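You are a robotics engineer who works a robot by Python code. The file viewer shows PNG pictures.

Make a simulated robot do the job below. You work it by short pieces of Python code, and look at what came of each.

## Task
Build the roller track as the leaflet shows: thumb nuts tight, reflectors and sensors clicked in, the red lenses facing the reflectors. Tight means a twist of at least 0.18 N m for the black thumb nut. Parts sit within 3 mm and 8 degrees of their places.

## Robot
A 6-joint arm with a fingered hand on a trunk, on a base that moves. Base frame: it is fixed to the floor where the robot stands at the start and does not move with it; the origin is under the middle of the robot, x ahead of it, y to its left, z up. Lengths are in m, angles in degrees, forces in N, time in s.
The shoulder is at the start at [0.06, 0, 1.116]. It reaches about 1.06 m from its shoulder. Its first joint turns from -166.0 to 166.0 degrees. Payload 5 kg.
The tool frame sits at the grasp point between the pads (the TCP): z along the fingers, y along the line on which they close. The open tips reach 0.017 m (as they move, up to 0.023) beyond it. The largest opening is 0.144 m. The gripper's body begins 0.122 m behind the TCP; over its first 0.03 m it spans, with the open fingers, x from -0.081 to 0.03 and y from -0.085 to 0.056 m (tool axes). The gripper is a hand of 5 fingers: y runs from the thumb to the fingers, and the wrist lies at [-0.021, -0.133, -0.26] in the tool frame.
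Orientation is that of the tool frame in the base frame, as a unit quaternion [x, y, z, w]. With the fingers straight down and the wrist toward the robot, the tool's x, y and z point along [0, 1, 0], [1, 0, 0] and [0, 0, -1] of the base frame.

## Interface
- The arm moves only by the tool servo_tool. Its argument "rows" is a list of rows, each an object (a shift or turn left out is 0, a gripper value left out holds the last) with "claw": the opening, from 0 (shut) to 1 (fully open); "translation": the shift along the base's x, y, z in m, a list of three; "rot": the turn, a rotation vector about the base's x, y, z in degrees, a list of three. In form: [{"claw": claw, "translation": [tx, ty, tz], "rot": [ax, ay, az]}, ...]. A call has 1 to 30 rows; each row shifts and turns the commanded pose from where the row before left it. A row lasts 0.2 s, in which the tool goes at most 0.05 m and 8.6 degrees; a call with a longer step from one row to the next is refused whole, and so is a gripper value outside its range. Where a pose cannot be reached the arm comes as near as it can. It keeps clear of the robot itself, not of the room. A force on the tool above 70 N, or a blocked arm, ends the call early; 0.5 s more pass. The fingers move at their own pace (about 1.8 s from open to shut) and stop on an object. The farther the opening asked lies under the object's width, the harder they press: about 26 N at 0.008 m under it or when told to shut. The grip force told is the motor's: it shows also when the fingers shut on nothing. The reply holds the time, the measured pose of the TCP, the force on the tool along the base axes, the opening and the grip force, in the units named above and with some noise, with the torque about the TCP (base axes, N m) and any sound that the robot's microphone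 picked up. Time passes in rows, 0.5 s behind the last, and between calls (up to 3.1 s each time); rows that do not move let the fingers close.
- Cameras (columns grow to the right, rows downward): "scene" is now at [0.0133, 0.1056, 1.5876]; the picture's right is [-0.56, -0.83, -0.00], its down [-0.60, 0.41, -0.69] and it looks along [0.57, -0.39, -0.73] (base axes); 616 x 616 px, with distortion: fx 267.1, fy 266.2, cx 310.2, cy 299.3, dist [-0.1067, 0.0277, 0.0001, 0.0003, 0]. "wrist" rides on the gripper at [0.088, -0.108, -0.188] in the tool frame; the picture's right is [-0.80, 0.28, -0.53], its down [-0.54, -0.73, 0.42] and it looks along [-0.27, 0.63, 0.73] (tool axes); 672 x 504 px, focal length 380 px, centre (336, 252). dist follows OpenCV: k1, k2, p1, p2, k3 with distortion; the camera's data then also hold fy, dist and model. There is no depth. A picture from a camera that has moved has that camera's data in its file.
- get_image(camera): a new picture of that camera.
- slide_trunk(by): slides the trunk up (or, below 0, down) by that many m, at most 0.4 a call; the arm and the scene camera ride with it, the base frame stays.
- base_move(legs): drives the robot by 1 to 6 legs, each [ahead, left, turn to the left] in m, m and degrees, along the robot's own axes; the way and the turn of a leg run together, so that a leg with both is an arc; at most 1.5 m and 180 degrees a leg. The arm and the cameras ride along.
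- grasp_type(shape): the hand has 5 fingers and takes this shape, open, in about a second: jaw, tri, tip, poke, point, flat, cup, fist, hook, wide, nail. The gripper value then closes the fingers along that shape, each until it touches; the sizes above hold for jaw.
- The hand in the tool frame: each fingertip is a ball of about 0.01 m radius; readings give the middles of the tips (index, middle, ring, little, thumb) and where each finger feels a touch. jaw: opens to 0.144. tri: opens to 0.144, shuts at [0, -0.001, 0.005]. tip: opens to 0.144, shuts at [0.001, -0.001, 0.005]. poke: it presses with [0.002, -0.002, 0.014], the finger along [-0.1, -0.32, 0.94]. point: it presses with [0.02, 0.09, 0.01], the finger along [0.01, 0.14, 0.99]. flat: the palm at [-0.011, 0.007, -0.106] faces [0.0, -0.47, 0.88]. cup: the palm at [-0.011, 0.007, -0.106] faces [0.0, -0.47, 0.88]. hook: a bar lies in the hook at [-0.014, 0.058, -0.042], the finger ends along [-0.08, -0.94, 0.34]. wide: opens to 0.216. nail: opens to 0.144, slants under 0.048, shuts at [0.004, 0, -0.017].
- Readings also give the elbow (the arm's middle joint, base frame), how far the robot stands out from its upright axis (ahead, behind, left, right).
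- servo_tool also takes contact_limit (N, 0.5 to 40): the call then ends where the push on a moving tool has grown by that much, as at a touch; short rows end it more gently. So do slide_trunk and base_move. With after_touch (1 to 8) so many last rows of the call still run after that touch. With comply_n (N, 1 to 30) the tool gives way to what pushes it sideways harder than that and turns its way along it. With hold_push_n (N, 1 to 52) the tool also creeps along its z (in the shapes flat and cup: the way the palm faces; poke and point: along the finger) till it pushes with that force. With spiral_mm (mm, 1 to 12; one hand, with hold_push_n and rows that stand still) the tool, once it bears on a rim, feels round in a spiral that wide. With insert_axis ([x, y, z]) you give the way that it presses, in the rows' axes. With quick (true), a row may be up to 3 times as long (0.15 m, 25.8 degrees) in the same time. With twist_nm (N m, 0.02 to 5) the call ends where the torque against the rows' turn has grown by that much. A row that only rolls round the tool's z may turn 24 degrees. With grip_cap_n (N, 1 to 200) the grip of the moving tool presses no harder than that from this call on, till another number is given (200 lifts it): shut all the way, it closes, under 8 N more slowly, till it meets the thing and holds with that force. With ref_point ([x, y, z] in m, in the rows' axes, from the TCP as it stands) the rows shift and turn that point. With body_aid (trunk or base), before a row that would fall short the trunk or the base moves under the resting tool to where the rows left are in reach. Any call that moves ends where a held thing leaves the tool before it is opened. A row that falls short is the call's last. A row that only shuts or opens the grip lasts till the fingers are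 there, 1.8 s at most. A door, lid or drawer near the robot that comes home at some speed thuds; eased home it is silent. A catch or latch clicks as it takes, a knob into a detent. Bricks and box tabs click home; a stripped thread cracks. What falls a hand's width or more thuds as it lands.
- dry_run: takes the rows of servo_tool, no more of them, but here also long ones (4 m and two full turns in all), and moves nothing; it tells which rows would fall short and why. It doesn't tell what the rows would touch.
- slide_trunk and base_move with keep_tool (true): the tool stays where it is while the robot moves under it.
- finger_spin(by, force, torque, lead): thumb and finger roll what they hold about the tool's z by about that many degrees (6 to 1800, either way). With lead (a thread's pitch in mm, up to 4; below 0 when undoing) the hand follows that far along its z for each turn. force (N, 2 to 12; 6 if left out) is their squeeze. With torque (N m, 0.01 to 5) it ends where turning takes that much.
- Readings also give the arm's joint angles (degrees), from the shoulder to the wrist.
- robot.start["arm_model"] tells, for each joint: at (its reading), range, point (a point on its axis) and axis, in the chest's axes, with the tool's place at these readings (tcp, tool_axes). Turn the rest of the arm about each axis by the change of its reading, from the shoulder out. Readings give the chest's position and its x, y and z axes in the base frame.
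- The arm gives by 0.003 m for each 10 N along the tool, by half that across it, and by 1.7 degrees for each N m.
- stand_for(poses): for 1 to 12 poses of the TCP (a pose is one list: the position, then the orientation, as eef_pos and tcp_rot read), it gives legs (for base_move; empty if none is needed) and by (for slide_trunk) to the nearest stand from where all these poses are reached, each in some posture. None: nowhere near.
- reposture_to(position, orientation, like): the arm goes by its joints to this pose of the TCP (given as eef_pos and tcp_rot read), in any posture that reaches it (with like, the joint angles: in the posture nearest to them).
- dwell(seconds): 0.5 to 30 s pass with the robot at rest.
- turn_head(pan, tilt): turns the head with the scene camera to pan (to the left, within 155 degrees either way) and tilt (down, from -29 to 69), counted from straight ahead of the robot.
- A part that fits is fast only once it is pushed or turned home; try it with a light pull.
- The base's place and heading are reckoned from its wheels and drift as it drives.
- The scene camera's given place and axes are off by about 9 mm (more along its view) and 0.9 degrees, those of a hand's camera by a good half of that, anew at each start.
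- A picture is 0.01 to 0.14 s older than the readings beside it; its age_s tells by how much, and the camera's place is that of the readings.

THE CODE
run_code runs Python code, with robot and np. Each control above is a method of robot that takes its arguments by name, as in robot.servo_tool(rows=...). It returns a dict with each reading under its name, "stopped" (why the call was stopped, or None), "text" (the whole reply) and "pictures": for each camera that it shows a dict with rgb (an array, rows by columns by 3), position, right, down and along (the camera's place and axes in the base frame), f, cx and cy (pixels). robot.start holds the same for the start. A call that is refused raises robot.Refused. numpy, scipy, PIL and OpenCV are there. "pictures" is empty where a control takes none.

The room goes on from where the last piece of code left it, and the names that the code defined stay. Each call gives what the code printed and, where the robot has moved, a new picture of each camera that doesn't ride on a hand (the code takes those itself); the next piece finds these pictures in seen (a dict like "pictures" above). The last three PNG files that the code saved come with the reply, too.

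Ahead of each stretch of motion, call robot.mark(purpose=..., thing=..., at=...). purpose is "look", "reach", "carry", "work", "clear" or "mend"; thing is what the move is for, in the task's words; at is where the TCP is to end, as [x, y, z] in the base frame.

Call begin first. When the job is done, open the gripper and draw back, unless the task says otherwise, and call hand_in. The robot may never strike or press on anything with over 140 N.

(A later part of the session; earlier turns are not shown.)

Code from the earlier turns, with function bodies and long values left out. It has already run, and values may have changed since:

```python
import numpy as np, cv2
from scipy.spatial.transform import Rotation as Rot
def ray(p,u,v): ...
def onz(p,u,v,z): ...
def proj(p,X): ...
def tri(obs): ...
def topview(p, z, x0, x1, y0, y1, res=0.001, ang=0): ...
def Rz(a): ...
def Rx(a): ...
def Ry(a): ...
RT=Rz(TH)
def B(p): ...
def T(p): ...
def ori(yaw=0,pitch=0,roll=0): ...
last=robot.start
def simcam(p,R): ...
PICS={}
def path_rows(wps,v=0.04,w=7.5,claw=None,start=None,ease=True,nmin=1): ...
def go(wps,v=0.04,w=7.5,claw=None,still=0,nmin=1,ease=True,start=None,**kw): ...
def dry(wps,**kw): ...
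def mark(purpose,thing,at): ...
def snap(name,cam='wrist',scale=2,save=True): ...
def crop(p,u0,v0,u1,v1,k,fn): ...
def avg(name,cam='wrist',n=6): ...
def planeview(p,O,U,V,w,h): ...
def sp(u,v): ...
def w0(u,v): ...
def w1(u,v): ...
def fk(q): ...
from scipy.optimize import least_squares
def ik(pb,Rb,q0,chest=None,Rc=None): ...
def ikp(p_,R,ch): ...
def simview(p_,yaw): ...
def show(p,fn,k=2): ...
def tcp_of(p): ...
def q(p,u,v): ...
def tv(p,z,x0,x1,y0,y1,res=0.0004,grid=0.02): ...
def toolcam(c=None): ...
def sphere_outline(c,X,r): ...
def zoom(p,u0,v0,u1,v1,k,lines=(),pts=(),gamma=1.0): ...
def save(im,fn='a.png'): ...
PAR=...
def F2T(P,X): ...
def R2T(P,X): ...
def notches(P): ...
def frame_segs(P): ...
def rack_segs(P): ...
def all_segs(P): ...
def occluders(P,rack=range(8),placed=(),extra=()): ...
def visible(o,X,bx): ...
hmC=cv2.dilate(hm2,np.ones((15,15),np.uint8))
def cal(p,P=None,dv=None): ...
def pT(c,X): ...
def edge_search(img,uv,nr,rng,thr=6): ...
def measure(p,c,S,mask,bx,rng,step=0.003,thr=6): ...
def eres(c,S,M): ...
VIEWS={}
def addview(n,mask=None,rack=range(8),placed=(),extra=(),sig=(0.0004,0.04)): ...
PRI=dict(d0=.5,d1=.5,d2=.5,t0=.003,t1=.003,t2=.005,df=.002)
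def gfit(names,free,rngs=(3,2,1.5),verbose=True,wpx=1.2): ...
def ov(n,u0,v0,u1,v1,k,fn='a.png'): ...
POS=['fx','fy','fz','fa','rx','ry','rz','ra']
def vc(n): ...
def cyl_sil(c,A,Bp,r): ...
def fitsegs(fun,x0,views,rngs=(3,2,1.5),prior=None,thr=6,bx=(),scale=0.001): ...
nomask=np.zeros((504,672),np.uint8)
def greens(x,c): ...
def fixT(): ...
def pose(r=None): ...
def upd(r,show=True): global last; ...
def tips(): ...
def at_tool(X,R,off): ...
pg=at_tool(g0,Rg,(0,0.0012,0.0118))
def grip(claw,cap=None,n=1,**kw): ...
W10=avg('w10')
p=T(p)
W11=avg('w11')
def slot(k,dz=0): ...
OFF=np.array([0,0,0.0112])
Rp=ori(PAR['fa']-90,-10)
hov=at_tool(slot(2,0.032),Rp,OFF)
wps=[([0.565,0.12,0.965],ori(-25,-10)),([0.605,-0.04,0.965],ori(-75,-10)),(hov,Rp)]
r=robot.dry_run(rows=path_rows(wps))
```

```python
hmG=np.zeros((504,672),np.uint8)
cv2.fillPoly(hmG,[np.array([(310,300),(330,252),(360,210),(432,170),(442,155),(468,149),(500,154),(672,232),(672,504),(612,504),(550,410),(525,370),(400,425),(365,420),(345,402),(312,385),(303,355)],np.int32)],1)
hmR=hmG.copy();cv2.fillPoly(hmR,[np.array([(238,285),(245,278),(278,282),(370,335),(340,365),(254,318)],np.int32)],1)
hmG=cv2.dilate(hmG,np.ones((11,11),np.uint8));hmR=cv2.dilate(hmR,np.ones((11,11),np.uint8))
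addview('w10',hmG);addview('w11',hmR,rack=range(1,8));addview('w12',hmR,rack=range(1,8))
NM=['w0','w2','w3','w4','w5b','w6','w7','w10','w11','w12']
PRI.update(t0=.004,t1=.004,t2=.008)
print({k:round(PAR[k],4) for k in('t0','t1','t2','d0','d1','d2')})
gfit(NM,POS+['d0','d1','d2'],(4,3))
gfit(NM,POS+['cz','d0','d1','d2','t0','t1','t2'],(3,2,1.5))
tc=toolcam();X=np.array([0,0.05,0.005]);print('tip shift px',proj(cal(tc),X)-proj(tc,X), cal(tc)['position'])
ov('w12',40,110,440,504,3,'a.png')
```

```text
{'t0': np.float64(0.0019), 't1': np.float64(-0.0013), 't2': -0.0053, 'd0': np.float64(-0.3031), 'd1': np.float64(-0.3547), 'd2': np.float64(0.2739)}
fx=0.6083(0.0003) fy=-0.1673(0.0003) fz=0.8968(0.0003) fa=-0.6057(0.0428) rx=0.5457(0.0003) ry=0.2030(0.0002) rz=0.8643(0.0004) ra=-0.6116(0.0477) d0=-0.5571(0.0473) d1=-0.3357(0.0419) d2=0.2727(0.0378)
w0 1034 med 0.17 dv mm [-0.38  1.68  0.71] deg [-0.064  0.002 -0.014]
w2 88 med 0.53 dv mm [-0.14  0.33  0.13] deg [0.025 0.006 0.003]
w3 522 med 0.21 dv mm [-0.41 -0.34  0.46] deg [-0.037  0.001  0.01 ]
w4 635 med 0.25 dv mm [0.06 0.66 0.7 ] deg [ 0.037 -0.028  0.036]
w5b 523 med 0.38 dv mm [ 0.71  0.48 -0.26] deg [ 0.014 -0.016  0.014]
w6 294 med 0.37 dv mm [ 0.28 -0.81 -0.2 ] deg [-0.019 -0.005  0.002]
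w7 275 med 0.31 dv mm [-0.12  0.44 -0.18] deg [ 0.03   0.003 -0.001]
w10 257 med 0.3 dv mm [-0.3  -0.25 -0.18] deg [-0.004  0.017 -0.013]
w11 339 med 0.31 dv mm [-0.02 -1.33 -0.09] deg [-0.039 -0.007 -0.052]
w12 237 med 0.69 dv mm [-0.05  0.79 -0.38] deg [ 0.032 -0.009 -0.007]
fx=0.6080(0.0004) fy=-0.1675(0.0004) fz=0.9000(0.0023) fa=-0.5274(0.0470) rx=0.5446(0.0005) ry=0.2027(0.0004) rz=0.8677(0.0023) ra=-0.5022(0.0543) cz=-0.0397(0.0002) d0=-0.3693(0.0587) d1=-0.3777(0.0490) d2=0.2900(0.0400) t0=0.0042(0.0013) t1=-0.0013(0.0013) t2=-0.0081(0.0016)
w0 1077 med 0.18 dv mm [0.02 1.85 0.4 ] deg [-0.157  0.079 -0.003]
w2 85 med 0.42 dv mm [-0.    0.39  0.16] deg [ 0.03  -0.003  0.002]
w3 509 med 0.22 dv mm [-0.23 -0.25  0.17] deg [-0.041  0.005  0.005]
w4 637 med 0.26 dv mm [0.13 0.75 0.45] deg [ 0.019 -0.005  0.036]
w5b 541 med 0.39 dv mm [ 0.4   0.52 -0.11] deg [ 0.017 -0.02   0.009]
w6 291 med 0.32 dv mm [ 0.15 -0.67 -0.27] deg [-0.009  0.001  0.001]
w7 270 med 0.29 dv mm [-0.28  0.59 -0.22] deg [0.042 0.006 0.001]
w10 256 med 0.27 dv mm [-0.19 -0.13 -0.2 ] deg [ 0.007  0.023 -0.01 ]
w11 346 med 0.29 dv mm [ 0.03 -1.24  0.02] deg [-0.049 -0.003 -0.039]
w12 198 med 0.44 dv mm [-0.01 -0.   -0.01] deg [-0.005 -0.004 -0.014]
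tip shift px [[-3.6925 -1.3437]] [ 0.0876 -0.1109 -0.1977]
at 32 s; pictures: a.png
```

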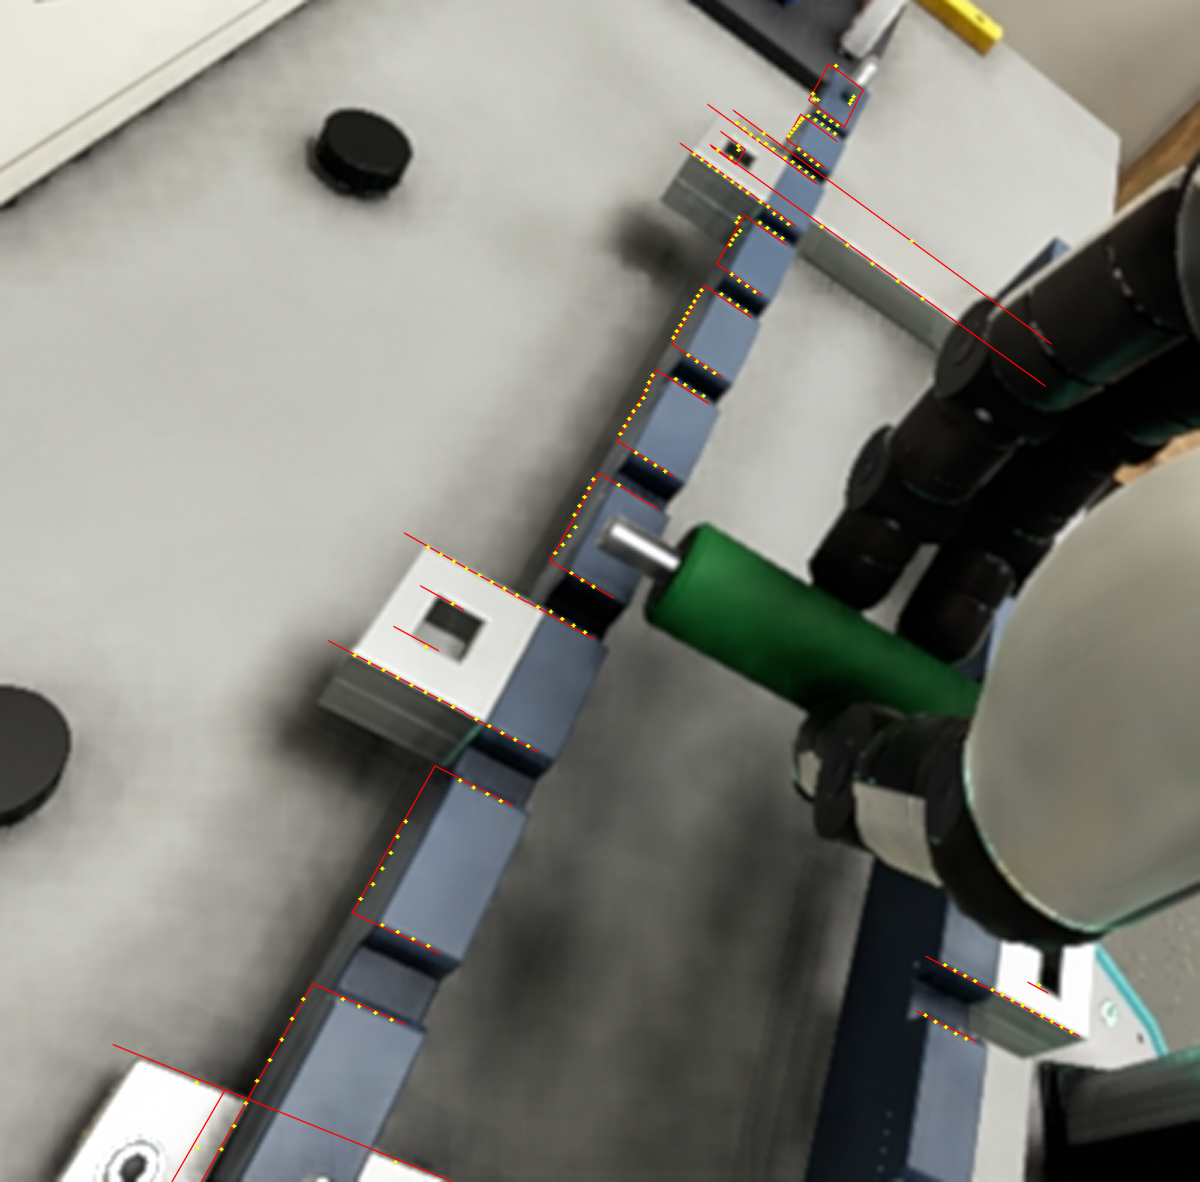

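```python
PAR.update(t0=.0019,t1=-.0013,t2=-.0053,d0=-.30,d1=-.355,d2=.274,fx=.6094,fy=-.1664,fz=.8969,fa=-.51,rx=.5455,ry=.2033,rz=.8652,ra=-.456)
def pnp_dv(n,pts):
    X=np.array([a for a,_ in pts]);U=np.array([b for _,b in pts],float)
    r=least_squares(lambda d:np.r_[(pT(cal(PICS[n],PAR,d),X)-U).ravel(),d[3:]/.1],np.zeros(6),x_scale=[.001]*3+[.1]*3);print(r.x,r.fun);return r.x
z3=lambda u,v:((u+.5)/3+40-.5,(v+.5)/3+110-.5)
pts=[(F2T(PAR,(.092,.076,0)),z3(428,546)),(F2T(PAR,(.092,.104,0)),z3(353,652)),(F2T(PAR,(.064,.076,0)),z3(543,610)),(F2T(PAR,(.064,.104,0)),z3(480,720)),(F2T(PAR,(.048,.1558,0)),z3(427,1030)),(F2T(PAR,(.064,-.096,0)),z3(765,208)),(F2T(PAR,(-.092,.104,0)),z3(1090,1037))]
VIEWS['w12']['dv']=pnp_dv('w12',pts);VIEWS['w12']['sig']=(0.01,0.3)
gfit(NM,POS+['d0','d1','d2'],(3,2,1.5))
ov('w12',40,110,440,504,3,'a.png')
```

```text
[ 0.0042  0.0039  0.001  -0.0092 -0.0323  0.0049] [-1.0096 -0.6596 -0.4082 -0.242   0.3662  0.4523  1.479   0.4339  0.4978 -0.1524 -0.2671 -0.7491 -1.0275  0.7768 -0.0921 -0.3229  0.0494]
fx=0.6090(0.0004) fy=-0.1665(0.0004) fz=0.8968(0.0003) fa=-0.5567(0.0451) rx=0.5459(0.0003) ry=0.2037(0.0003) rz=0.8644(0.0004) ra=-0.5291(0.0526) d0=-0.3963(0.0606) d1=-0.3678(0.0480) d2=0.3010(0.0391)
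w0 1073 med 0.18 dv mm [0.24 1.75 0.4 ] deg [-0.152  0.065 -0.011]
w2 85 med 0.41 dv mm [-0.03  0.36  0.15] deg [ 0.028 -0.001  0.002]
w3 509 med 0.22 dv mm [-0.25 -0.26  0.21] deg [-0.04   0.004  0.003]
w4 634 med 0.26 dv mm [0.19 0.75 0.5 ] deg [ 0.02  -0.012  0.034]
w5b 543 med 0.41 dv mm [ 0.55  0.51 -0.07] deg [ 0.018 -0.028  0.009]
w6 293 med 0.33 dv mm [ 0.25 -0.67 -0.2 ] deg [-0.011 -0.006  0.005]
w7 270 med 0.3 dv mm [-0.17  0.6  -0.16] deg [ 0.042 -0.     0.003]
w10 254 med 0.29 dv mm [-0.37 -0.11 -0.34] deg [ 0.009  0.032 -0.013]
w11 346 med 0.3 dv mm [-0.18 -1.21 -0.1 ] deg [-0.043  0.008 -0.048]
w12 352 med 0.31 dv mm [6.14 2.78 0.98] deg [ 0.063  0.243 -0.212]
at 32 s; pictures: a.png
```

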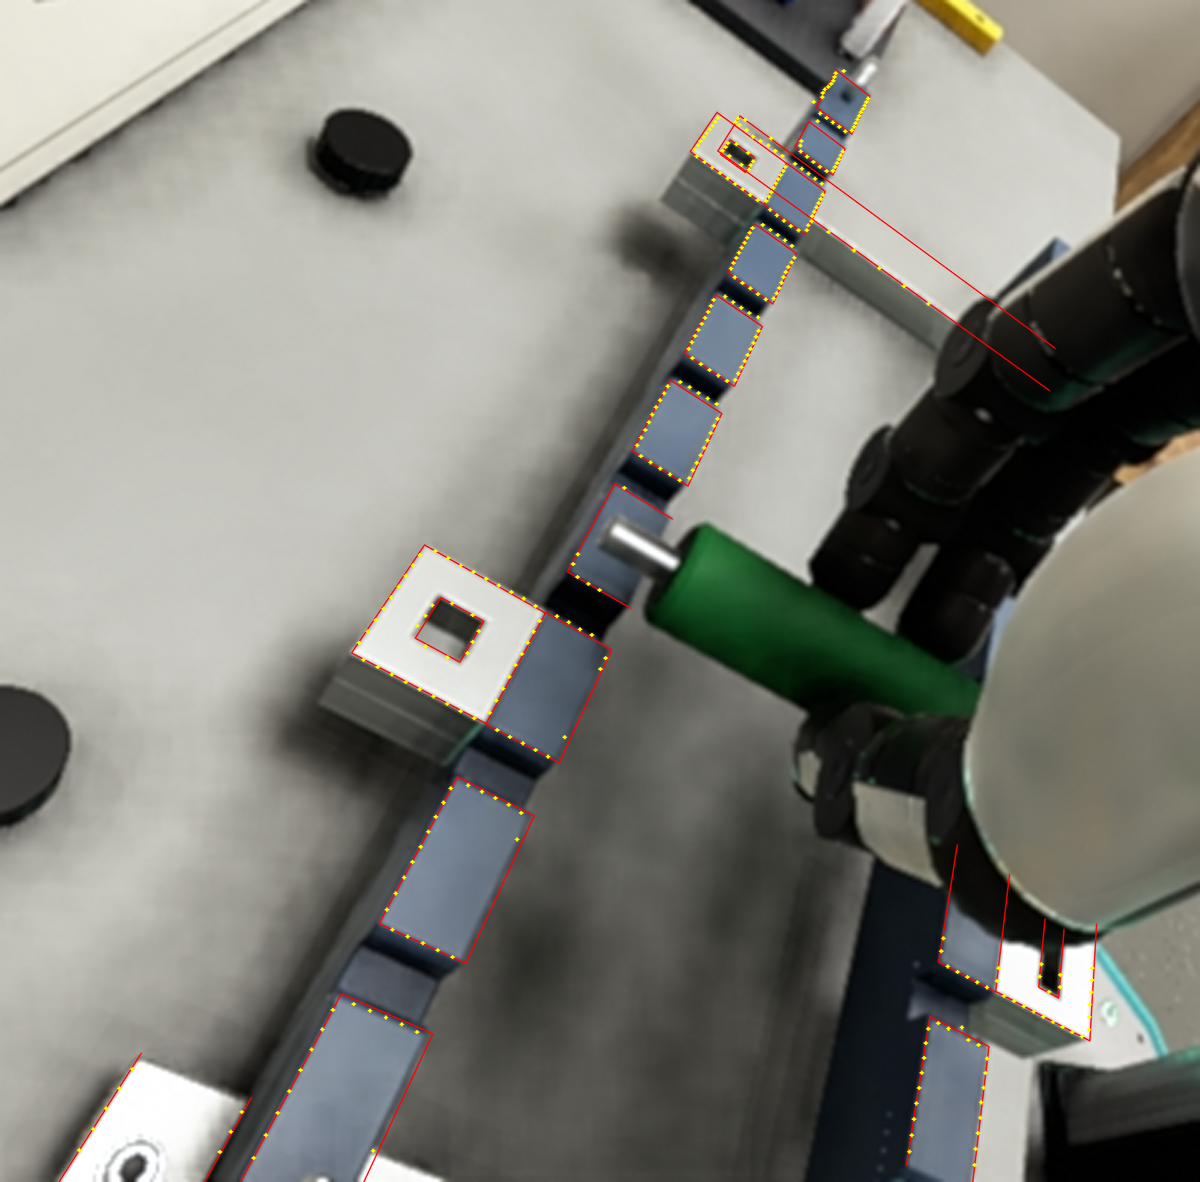

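```python
def true_tcp(n):
    """tool pose (table coords) from the fitted camera pose"""
    c=vc(n);ct=cal(toolcam())
    Rc=np.array([c['right'],c['down'],c['along']]).T;Rt=np.array([ct['right'],ct['down'],ct['along']]).T
    R=Rc@Rt.T;return T(c['position']-R@ct['position']),RT.T@R
def circ(C,d,r,n=16,a0=0,a1=360,u=None):
    d=np.array(d,float)/np.linalg.norm(d)
    if u is None: u=np.cross(d,[0.1,0.3,1.] if abs(d[2])<.9 else [1.,0,0])
    u=np.array(u,float);u=u-d*(u@d);u/=np.linalg.norm(u);v=np.cross(d,u);t=np.radians(np.linspace(a0,a1,n+1))
    return np.array(C)+r*(np.outer(np.cos(t),u)+np.outer(np.sin(t),v))
def poly2segs(P): return np.stack([P[:-1],P[1:]],1)
RD_=dict(r=0.0118,hl=0.046,al=0.061,ar=0.003)
def roller_segs(C,d,c,D=RD_,both=False):
    o=T(c['position']);S=[cyl_sil(c,C-d*.044,C+d*.044,D['r'])]
    for s in ((1,-1) if both else (1,)):
        e=d*s;S.append(cyl_sil(c,C+e*(D['hl']+.002),C+e*(D['al']-.0005),D['ar']))
        S.append(poly2segs(circ(C+e*D['hl'],e,D['r'],6,-60,60,o-C)))
        S.append(poly2segs(circ(C+e*D['al'],e,D['ar'],2,-30,30,o-C)))
    return np.vstack(S)
def dirv(y,p): return np.array([np.cos(y)*np.cos(p),np.sin(y)*np.cos(p),np.sin(p)])
# roller in the rack (w9/w10) and dims
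def f1(x,c):
    C=R2T(PAR,(x[0],x[1],x[2]));return roller_segs(C,Rz(PAR['ra'])@dirv(np.pi/2+x[3],0),c,dict(r=x[4],hl=x[5],al=x[6],ar=x[7]),both=True)
x,e,n,Ms=fitsegs(f1,[.001,0,-.0027,0,.0118,.046,.061,.003],[('w5b',nomask),('w6',hmC),('w7',hmG),('w10',hmG)],rngs=(2,1.5),prior=[.002,.002,.002,.01,.001,.002,.002,.001]);print(x,e,n)
RD_.update(r=x[4],hl=x[5],al=x[6],ar=x[7]);RAZ=x[2]
p,R=true_tcp('w10');print('axis in tool at grasp',(R2T(PAR,x[:3])-p)@R)
hmG0=cv2.erode(hmG,np.ones((5,5),np.uint8))
def inhand(n,x0,rngs=(4,2.5,1.5),pr=(.003,.0015,.0006,.03,.01)):
    p,R=true_tcp(n)
    f=lambda x,c:roller_segs(p+R@x[:3],R@dirv(x[3],x[4]),c)
    x,e,k,Ms=fitsegs(f,x0,[(n,hmG0)],rngs=rngs,prior=pr,thr=4)
    print('in hand',x[:3],np.degrees(x[3:]).round(2),'res',round(e,2),k)
    im=zoom(PICS[n],215,255,395,385,6,[pT(vc(n),s) for s in f(x,vc(n))],[Ms[0]['m']],gamma=.7)
    return x,p+R@x[:3],R@dirv(x[3],x[4]),im
x0=np.r_[(R2T(PAR,x[:3])-p)@R,0,0]
a=inhand('w10',x0);b=inhand('w11',a[0]);c=inhand('w12',b[0]);save(np.vstack([a[3],c[3]]))
print('roller rel slot',(c[1]-slot(2))@Rz(PAR['fa']),c[2]@Rz(PAR['fa']))
```

```text
[ 0.0011  0.0005 -0.003  -0.0012  0.0118  0.0466  0.0597  0.0018] 0.16267023034983824 111
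axis in tool at grasp [0.0016 0.0007 0.0115]
in hand [ 0.0015 -0.0001  0.0116] [0.07 0.02] res 0.81 19
in hand [ 0.0016 -0.0003  0.0117] [1.01 0.  ] res 0.14 22
in hand [ 0.0015 -0.0005  0.0118] [0.54 0.08] res 0.3 17
roller rel slot [0.0049 0.0018 0.0328] [ 1.     -0.0076 -0.0056]
at 32 s; pictures: a.png
```

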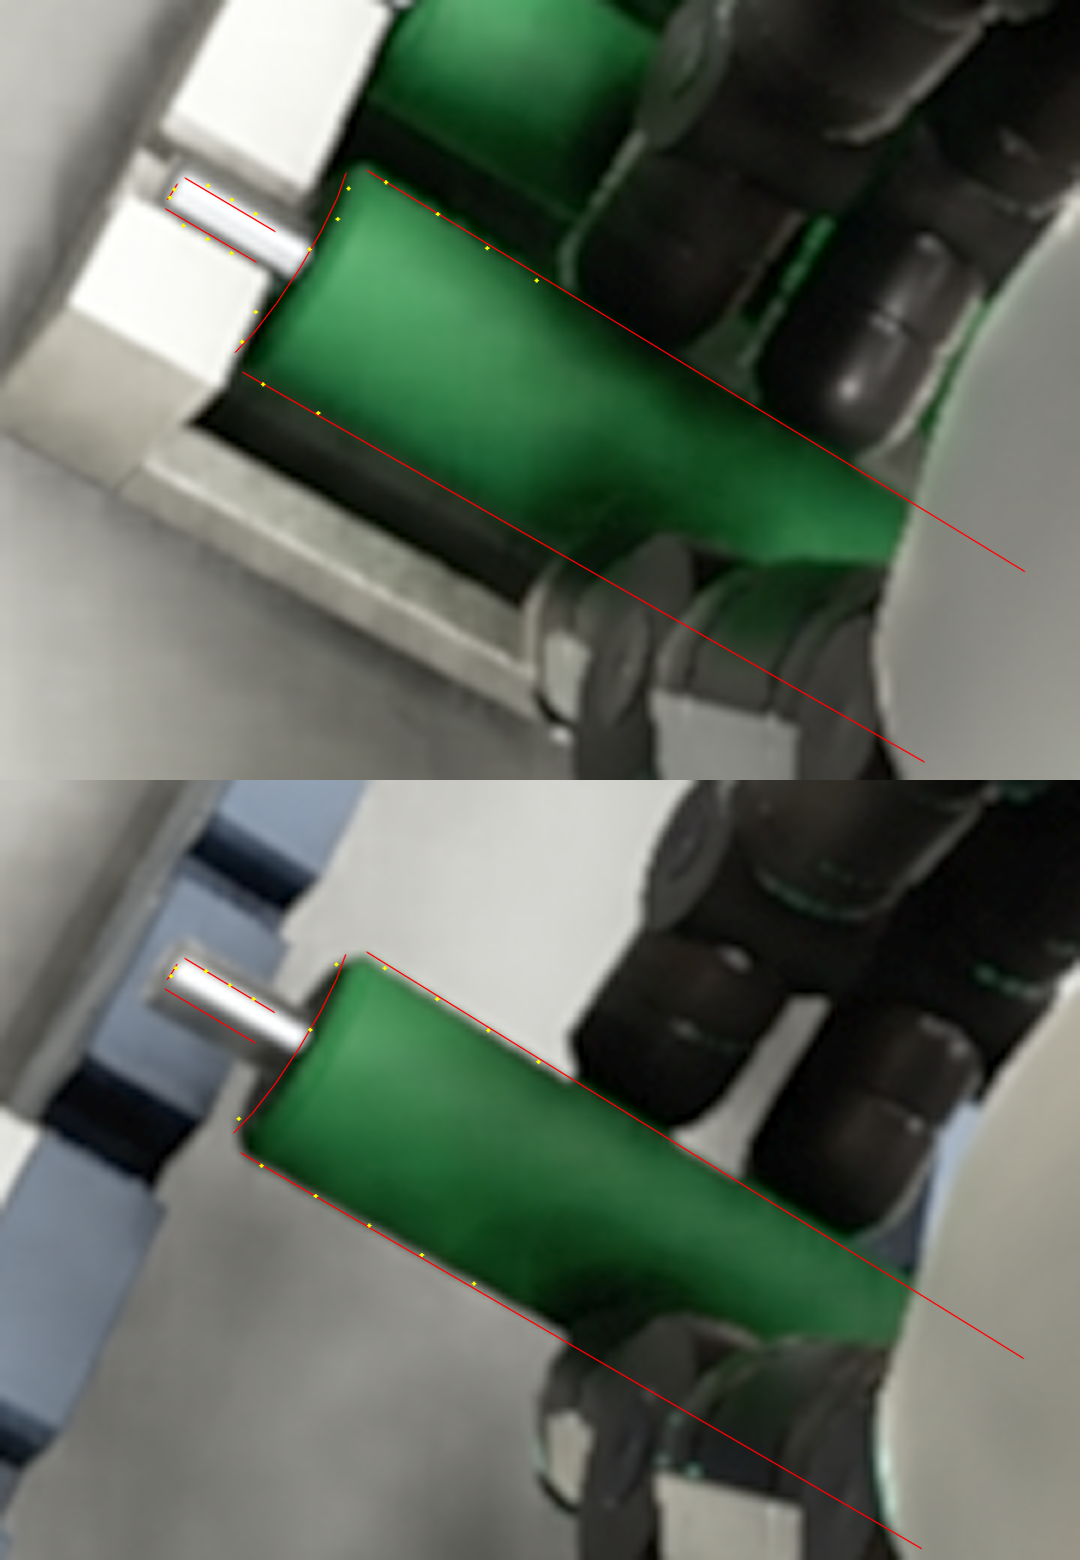

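```python
RD_.update(r=0.0116,hl=0.0462,al=0.061,ar=0.003)
def roller_segs(C,d,c,D=RD_,both=False):
    o=T(c['position']);S=[cyl_sil(c,C-d*.044,C,D['r']),cyl_sil(c,C,C+d*.044,D['r'])]
    for s in ((1,-1) if both else (1,)):
        e=d*s;S.append(poly2segs(circ(C+e*(D['hl']-.0006),e,D['r'],6,-60,60,o-C)))
    return np.vstack(S)
def locate(n,mask,dv0=None,rack=(),placed=(),extra=(),rngs=(4,2.5,1.5),sig=(0.006,0.15),segs=all_segs,search=0.004):
    addview(n,mask,rack,placed,extra,sig);V=VIEWS[n];dv=np.zeros(6) if dv0 is None else np.array(dv0,float);dv0=dv.copy()
    S=segs(PAR);bx=occluders(PAR,rack,placed,extra);p=PICS[n]
    if search:   # coarse search on edge strength
        img=p['rgb'].astype(np.float32);best=None
        for dx in np.arange(-search,search+1e-6,.001):
            for dy in np.arange(-search,search+1e-6,.001):
                d=dv0+[dx,dy,0,0,0,0];M=measure(p,cal(p,PAR,d),S,mask,bx,1.0,step=0.008)
                sc=0 if M is None else np.sqrt(M['g']).sum()
                if best is None or sc>best[0]: best=(sc,d)
        dv=best[1];rngs=(2,1.5)
    for rng in rngs:
        M=measure(p,cal(p,PAR,dv),S,mask,bx,rng)
        def f(d):
            r=eres(cal(p,PAR,d),S,M);return np.r_[np.sign(r)*np.sqrt(2*.35**2*np.log1p((r/.35)**2/2))/1.2,(d-dv0)[:3]/sig[0],(d-dv0)[3:]/sig[1]]
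        dv=least_squares(f,dv,x_scale=[.001]*3+[.1]*3).x
    V['dv']=dv;V['M']=M;e=eres(cal(p,PAR,dv),S,M)
    print(n,'dv mm',(dv[:3]*1000).round(1),'deg',dv[3:].round(2),'res',np.median(np.abs(e)).round(2),len(e));return dv
def rel(steps,**kw):
    """steps: list of (table shift from now, table rotvec deg or None[,claw])"""
    p,R=pose();wps=[]
    for s_ in steps:
        Rr=R if len(s_)<2 or s_[1] is None else Rot.from_rotvec(np.radians(B(s_[1]))).as_matrix()@R
        wps.append((T(p)+s_[0],Rr)+tuple(s_[2:]))
    return go(wps,start=(p,R),**kw)
def roller_err(n,k,x0):
    x,C,d,im=inhand(n,x0);e=(C-slot(k))@Rz(PAR['fa']);dd=d@Rz(PAR['fa']);dd*=np.sign(dd[0])
    yaw=np.degrees(np.arctan2(dd[1],dd[0]));pit=-np.degrees(np.arcsin(dd[2]))
    print('roller - seat mm',(e*1000).round(1),'yaw',round(yaw,2),'pitch',round(pit,2));return x,e,yaw,pit,im
XH,e,yaw,pit,im=roller_err('w12',2,c[0])
rel([(np.array([-e[0],-e[1],-0.008]),[0,-pit,-yaw]),(np.array([-e[0],-e[1],0.017-e[2]]),[0,-pit,-yaw])],v=0.008)
W13=avg('w13');DV90=locate('w13',hmR,VIEWS['w12']['dv'],rack=range(1,8))
XH,e,yaw,pit,im=roller_err('w13',2,XH);ov('w13',150,200,400,420,5,'a.png');save(im,'b.png')
```

```text
in hand [ 0.0031 -0.0003  0.0118] [0.02 0.13] res 0.07 24
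roller - seat mm [ 6.5  1.6 32.8] yaw 0.06 pitch 0.47
t=32.7 T=[ 0.6023 -0.0976  0.9229] ypr=[-90.3   -9.94  -0.07] F=[0.6 0.6 0.1] tq=[ 0.    0.   -0.01] w=0.0215 gf=9.9 stop=None
    touch: [[0.0126, 0.0108, 0.0067], [-0.0129, 0.0112, 0.007], -, -, [0.0002, -0.0116, 0.0066]]
w13 dv mm [ 5.8  2.5 -0.3] deg [ 0.08  0.28 -0.15] res 0.34 354
in hand [ 0.0032 -0.0002  0.0118] [-0.5   0.18] res 0.05 24
roller - seat mm [ 0.2  0.1 17.3] yaw 0.55 pitch 0.61
at 33 s; pictures: scene, a.png, b.png
```

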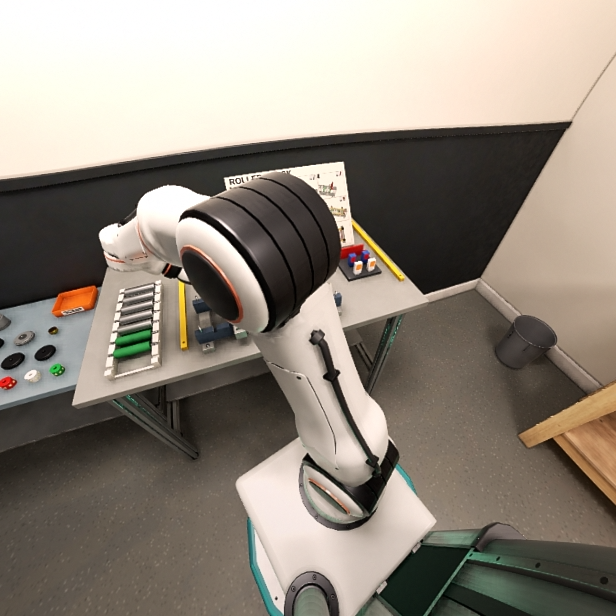

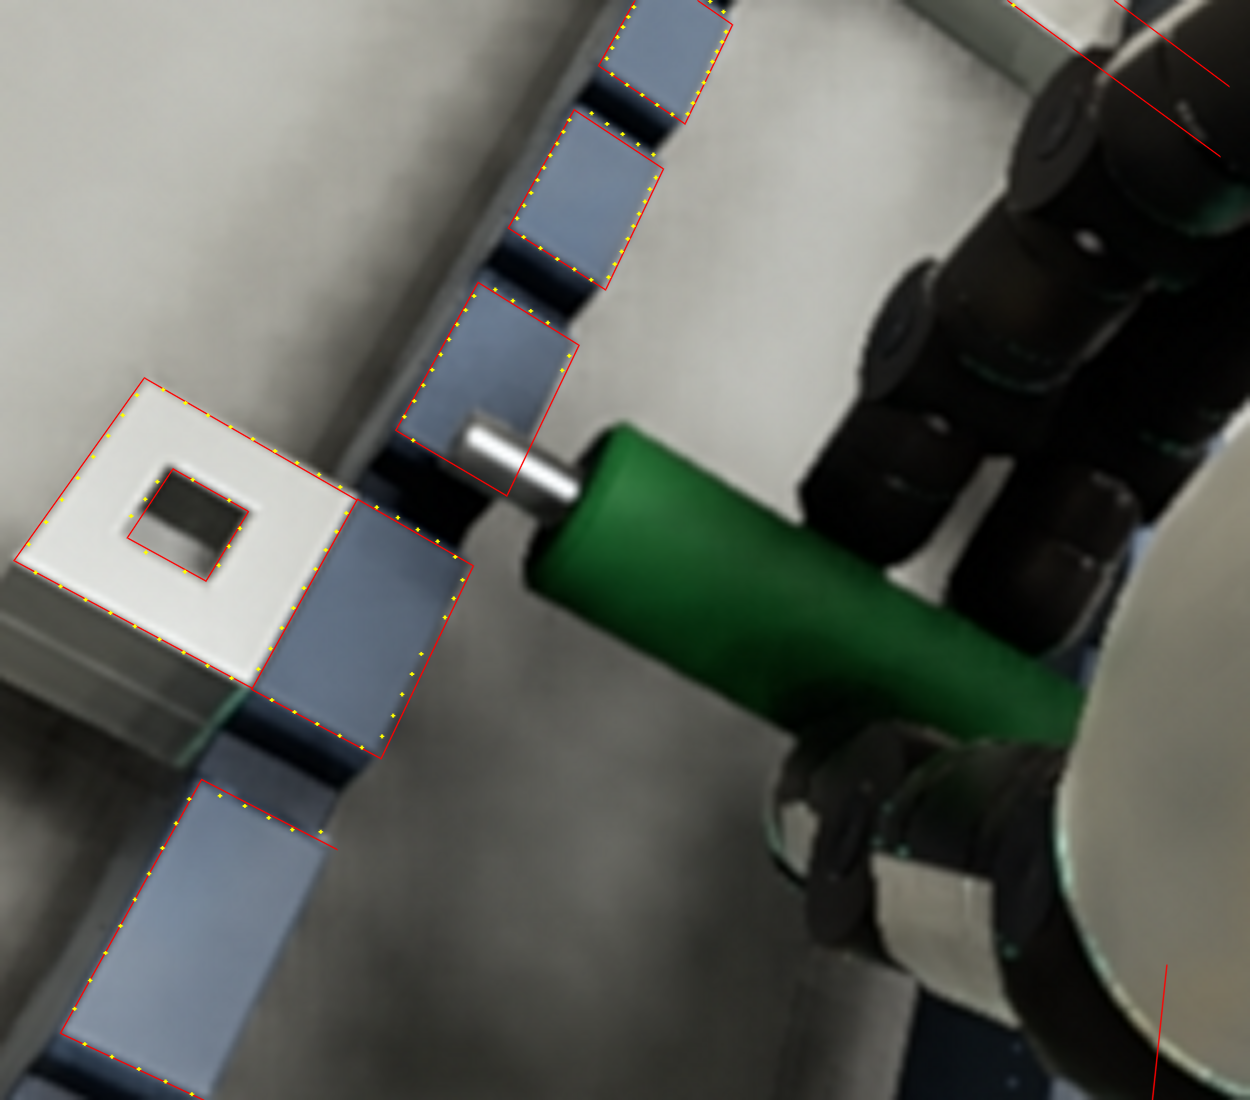

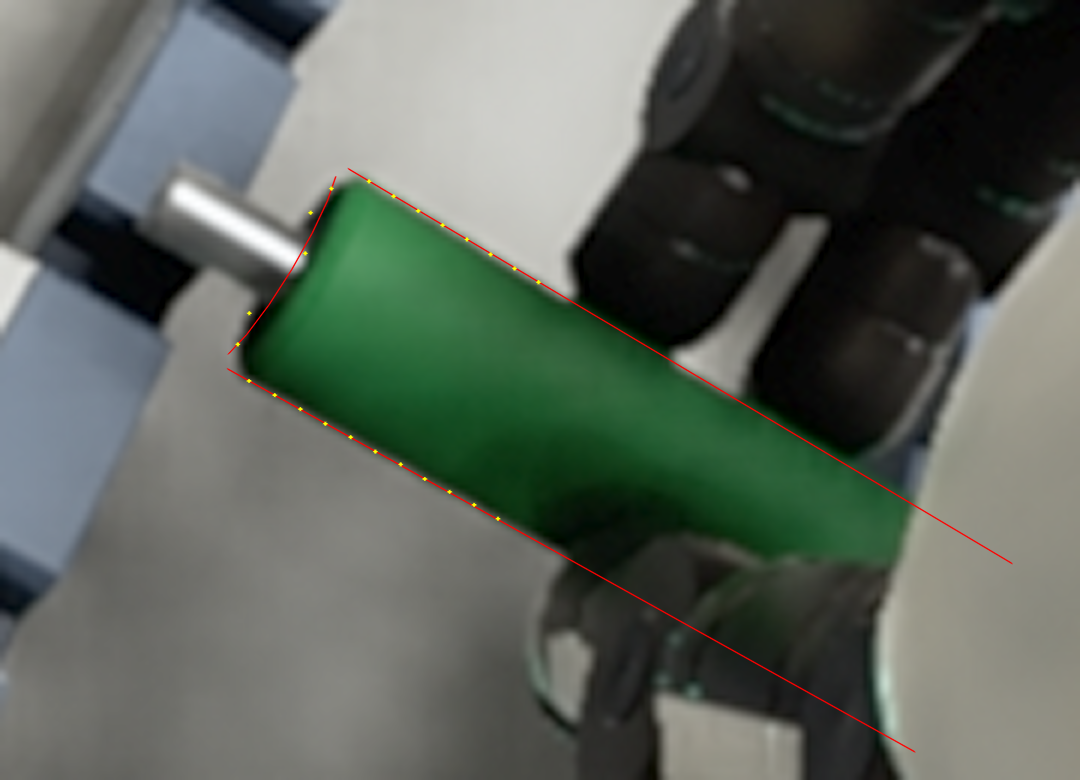

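```python
rel([(np.array([.0012,0,-0.004]),[0,-.3,-.3]),(np.array([.0012,0,-0.0195]),[0,-.3,-.3])],v=0.004,contact_limit=3)
W14=avg('w14');locate('w14',hmR,DV90,rack=range(1,8),search=0)
XH,e,yaw,pit,im=roller_err('w14',2,XH);save(zoom(W14,190,230,420,430,5,gamma=.7))
```

```text
t=33.9 T=[ 0.6042 -0.0988  0.9176] ypr=[-90.56  -9.93   0.45] F=[ 0.2  0.1 -2.1] tq=[-0.02  0.03  0.01] w=0.0215 gf=9.7 stop=stopped in row 3: the force on the tool changed by as much as was asked; the commanded pose now lies on the row's line, as far along as the tool got
    touch: [[0.0114, 0.0096, 0.0078], [-0.0126, 0.0105, 0.0059], -, -, [-0.0009, -0.0105, 0.0066]] | stopped in row 3: the force on the tool changed by as much as was asked; the commanded pose now lies on the row's line, as far along as the tool got
w14 dv mm [5.1 3.7 1.2] deg [ 0.17  0.32 -0.16] res 0.35 347
in hand [ 0.0038 -0.0024  0.0121] [-3.65  0.39] res 0.52 25
roller - seat mm [ 2.   2.5 12.7] yaw 3.44 pitch 0.89
at 34 s; pictures: scene, a.png
```

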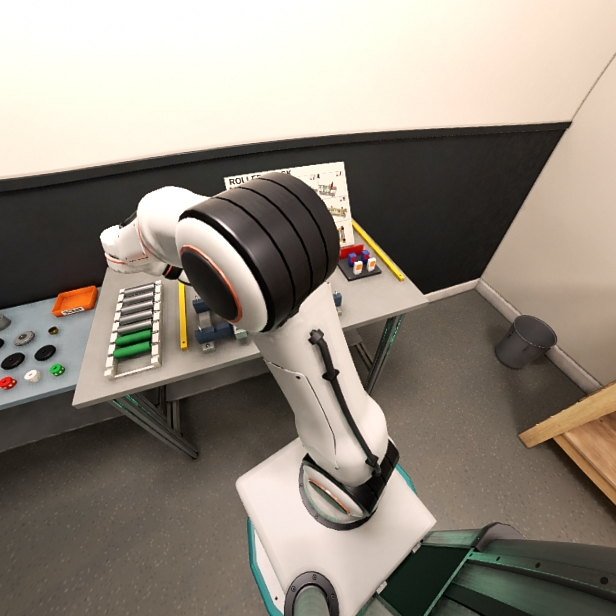

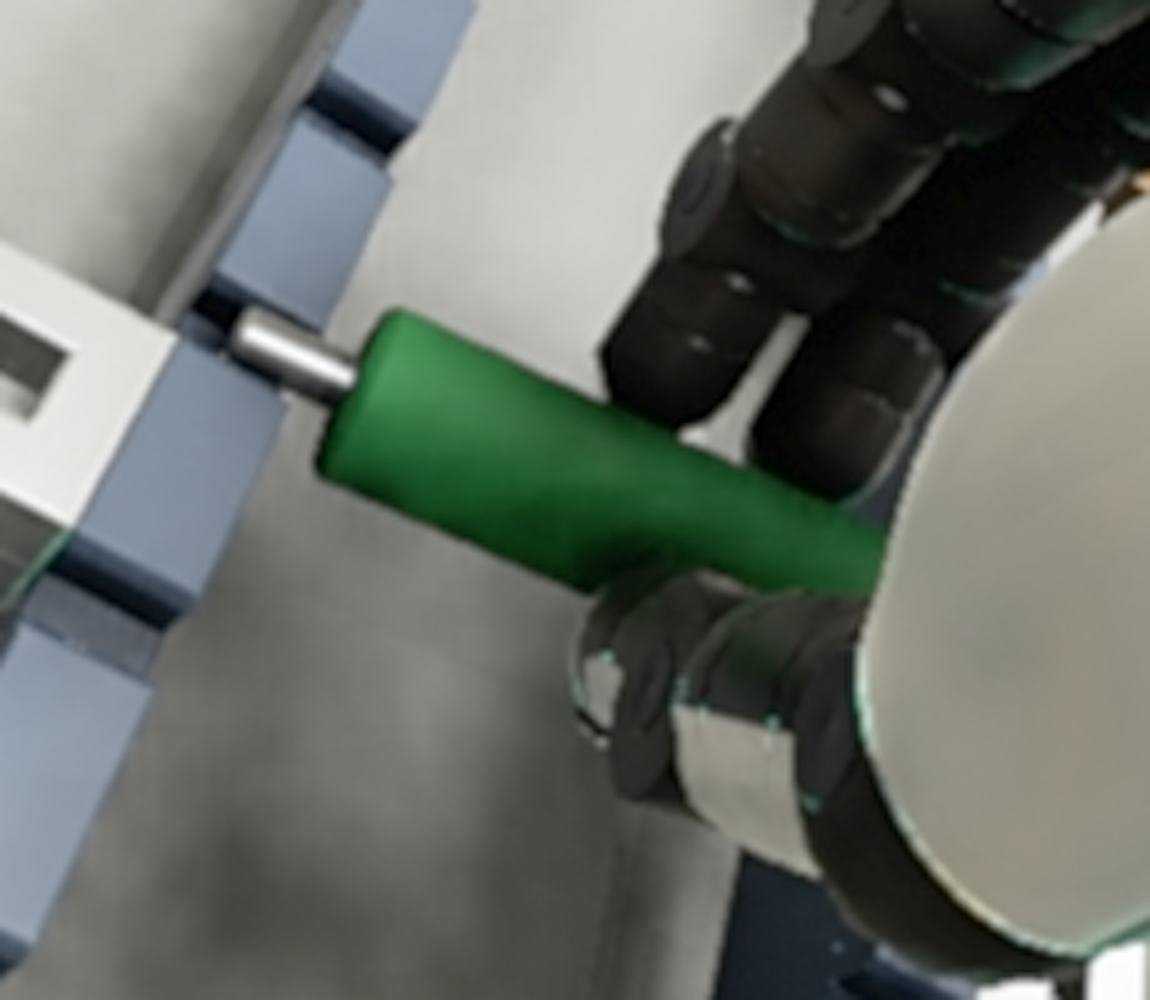

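```python
x,C,d,im=inhand('w14',np.r_[.002,-.0002,.0118,0,0.08],pr=(.003,.0006,.001,.005,.1))
e=(C-slot(2))@Rz(PAR['fa']);print(e*1000,d@Rz(PAR['fa']))
c=vc('w14');L=[pT(c,s) for s in roller_segs(C,d,c)]
L+=[(pT(c,circ(C+d*.046,d,.0116,40)),(255,255,0)),(pT(c,circ(C+d*.061,d,.003,20)),(255,255,0))]
L+=[(pT(c,s),(0,255,255)) for s in frame_segs(PAR)[np.unique(VIEWS['w14']['M']['si'][VIEWS['w14']['M']['si']<len(frame_segs(PAR))])]]
save(zoom(W14,200,260,310,350,12,L,gamma=.6),'a.png')
c=vc('w5b');C0=R2T(PAR,(.0011,0,-.003));d0=Rz(PAR['ra'])@[0,1,0]
L=[]
for s in(-1,1): L+=[(pT(c,circ(C0+s*d0*.046,d0,.0116,40)),(255,255,0)),(pT(c,circ(C0+s*d0*.061,d0,.003,20)),(255,0,0))]
save(np.hstack([zoom(PICS['w5b'],95,270,155,330,11,L,gamma=.6),zoom(PICS['w5b'],215,330,275,390,11,L,gamma=.6)]),'b.png')
```

```text
in hand [ 0.0004 -0.0008  0.0124] [-0.06 12.76] res 0.2 25
[-1.4188  0.9476 12.6315] [ 0.9757 -0.0379 -0.2159]
at 34 s; pictures: a.png, b.png
```

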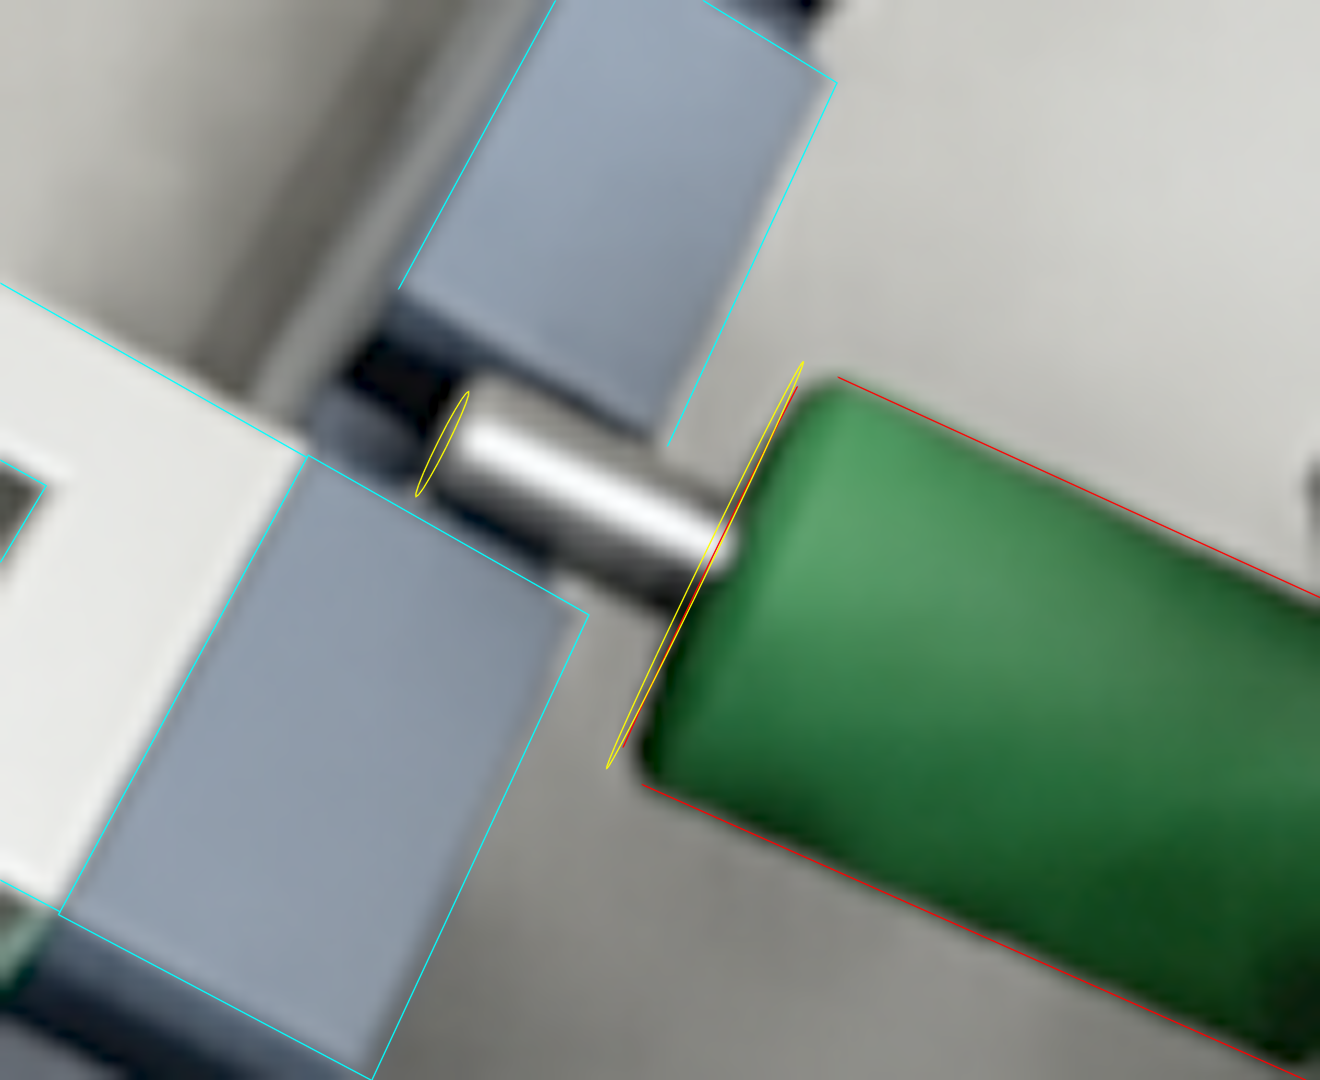

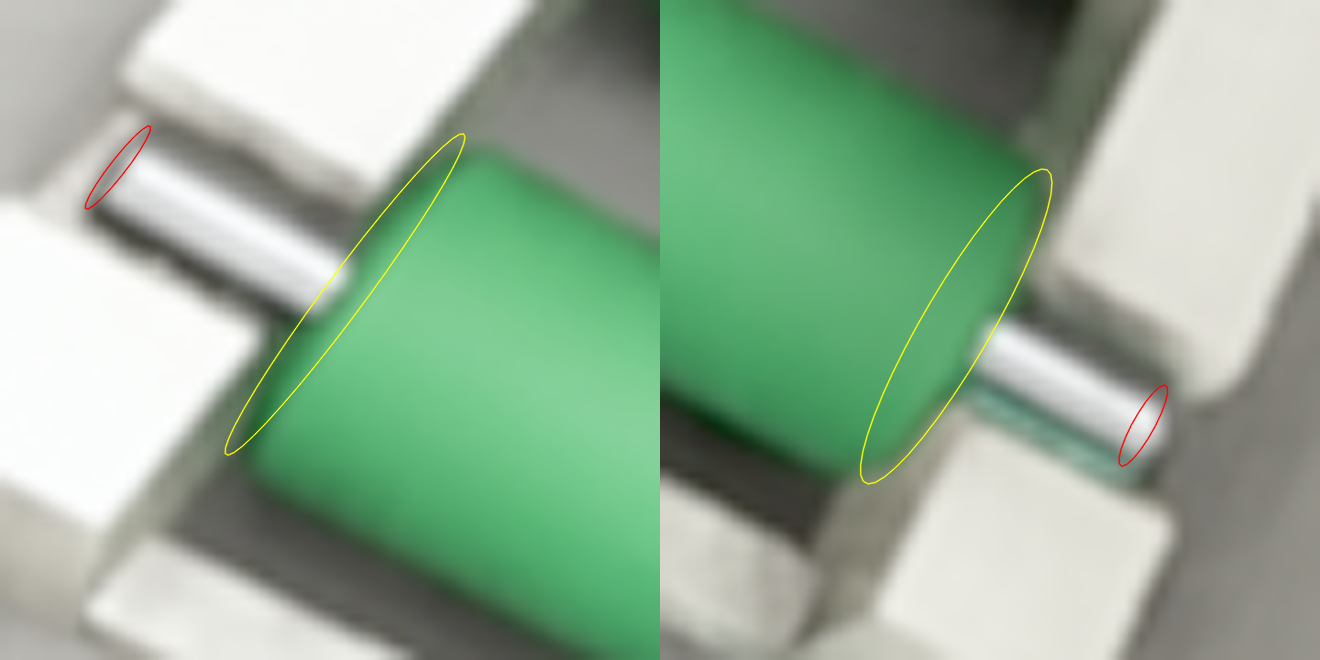

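```python
def locate(n,mask,dv0=None,rack=(),placed=(),extra=(),rngs=(4,2.5,1.5),sig=(0.006,0.4),segs=all_segs,search=0.004,near=None,ns=0.07):
    addview(n,mask,rack,placed,extra,sig);V=VIEWS[n];dv=np.zeros(6) if dv0 is None else np.array(dv0,float);dv0=dv.copy()
    S=segs(PAR);bx=occluders(PAR,rack,placed,extra);p=PICS[n]
    if search:
        best=None
        for dx in np.arange(-search,search+1e-6,.001):
            for dy in np.arange(-search,search+1e-6,.001):
                d=dv0+[dx,dy,0,0,0,0];M=measure(p,cal(p,PAR,d),S,mask,bx,1.0,step=0.008)
                sc=0 if M is None else np.sqrt(M['g']).sum()
                if best is None or sc>best[0]: best=(sc,d)
        dv=best[1];rngs=(2,1.5)
    for rng in rngs:
        M=measure(p,cal(p,PAR,dv),S,mask,bx,rng);X=S[M['si'],0]+M['t'][:,None]*(S[M['si'],1]-S[M['si'],0])
        wt=1 if near is None else 0.25+1.25*np.exp(-((X-near)**2).sum(1)/2/ns**2)
        def f(d):
            r=eres(cal(p,PAR,d),S,M);return np.r_[wt*np.sign(r)*np.sqrt(2*.5**2*np.log1p((r/.5)**2/2))/1.2,(d-dv0)[:2]/sig[0],(d-dv0)[2]/0.002,(d-dv0)[3:]/sig[1]]
        dv=least_squares(f,dv,x_scale=[.001]*3+[.1]*3).x
    V['dv']=dv;V['M']=M;e=eres(cal(p,PAR,dv),S,M)
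    print(n,'dv mm',(dv[:3]*1000).round(1),'deg',dv[3:].round(2),'res',np.median(np.abs(e)).round(2),len(e));return dv
for n in ('w12','w13','w14'): locate(n,hmR,DV90,rack=range(1,8),search=0,near=slot(2)+[.04,0,0])
x,C,d,im=inhand('w13',np.r_[.002,-.0002,.0118,0,0.0],pr=(.0001,.0006,.001,.005,.1));print((C-slot(2))@Rz(PAR['fa'])*1000)
x,C,d,im=inhand('w14',np.r_[.001,-.0004,.012,0,0.18],pr=(.003,.0006,.001,.02,.05))
e=(C-slot(2))@Rz(PAR['fa']);print(e*1000,d@Rz(PAR['fa']))
ov('w14',100,180,400,504,4,'a.png')
```

```text
w12 dv mm [6.2 2.2 0.8] deg [ 0.16  0.29 -0.23] res 0.41 363
w13 dv mm [5.5 1.9 0.1] deg [ 0.24  0.23 -0.14] res 0.44 364
w14 dv mm [5.  3.1 1.3] deg [ 0.3   0.32 -0.18] res 0.44 361
in hand [ 0.002  -0.0001  0.0118] [0.02 1.75] res 0.08 23
[-1.0358 -0.1147 17.275 ]
in hand [ 0.0005 -0.0008  0.0125] [-0.64 11.64] res 0.15 25
[-1.4419  0.8211 12.3502] [ 0.9797 -0.0247 -0.1989]
at 34 s; pictures: a.png
```

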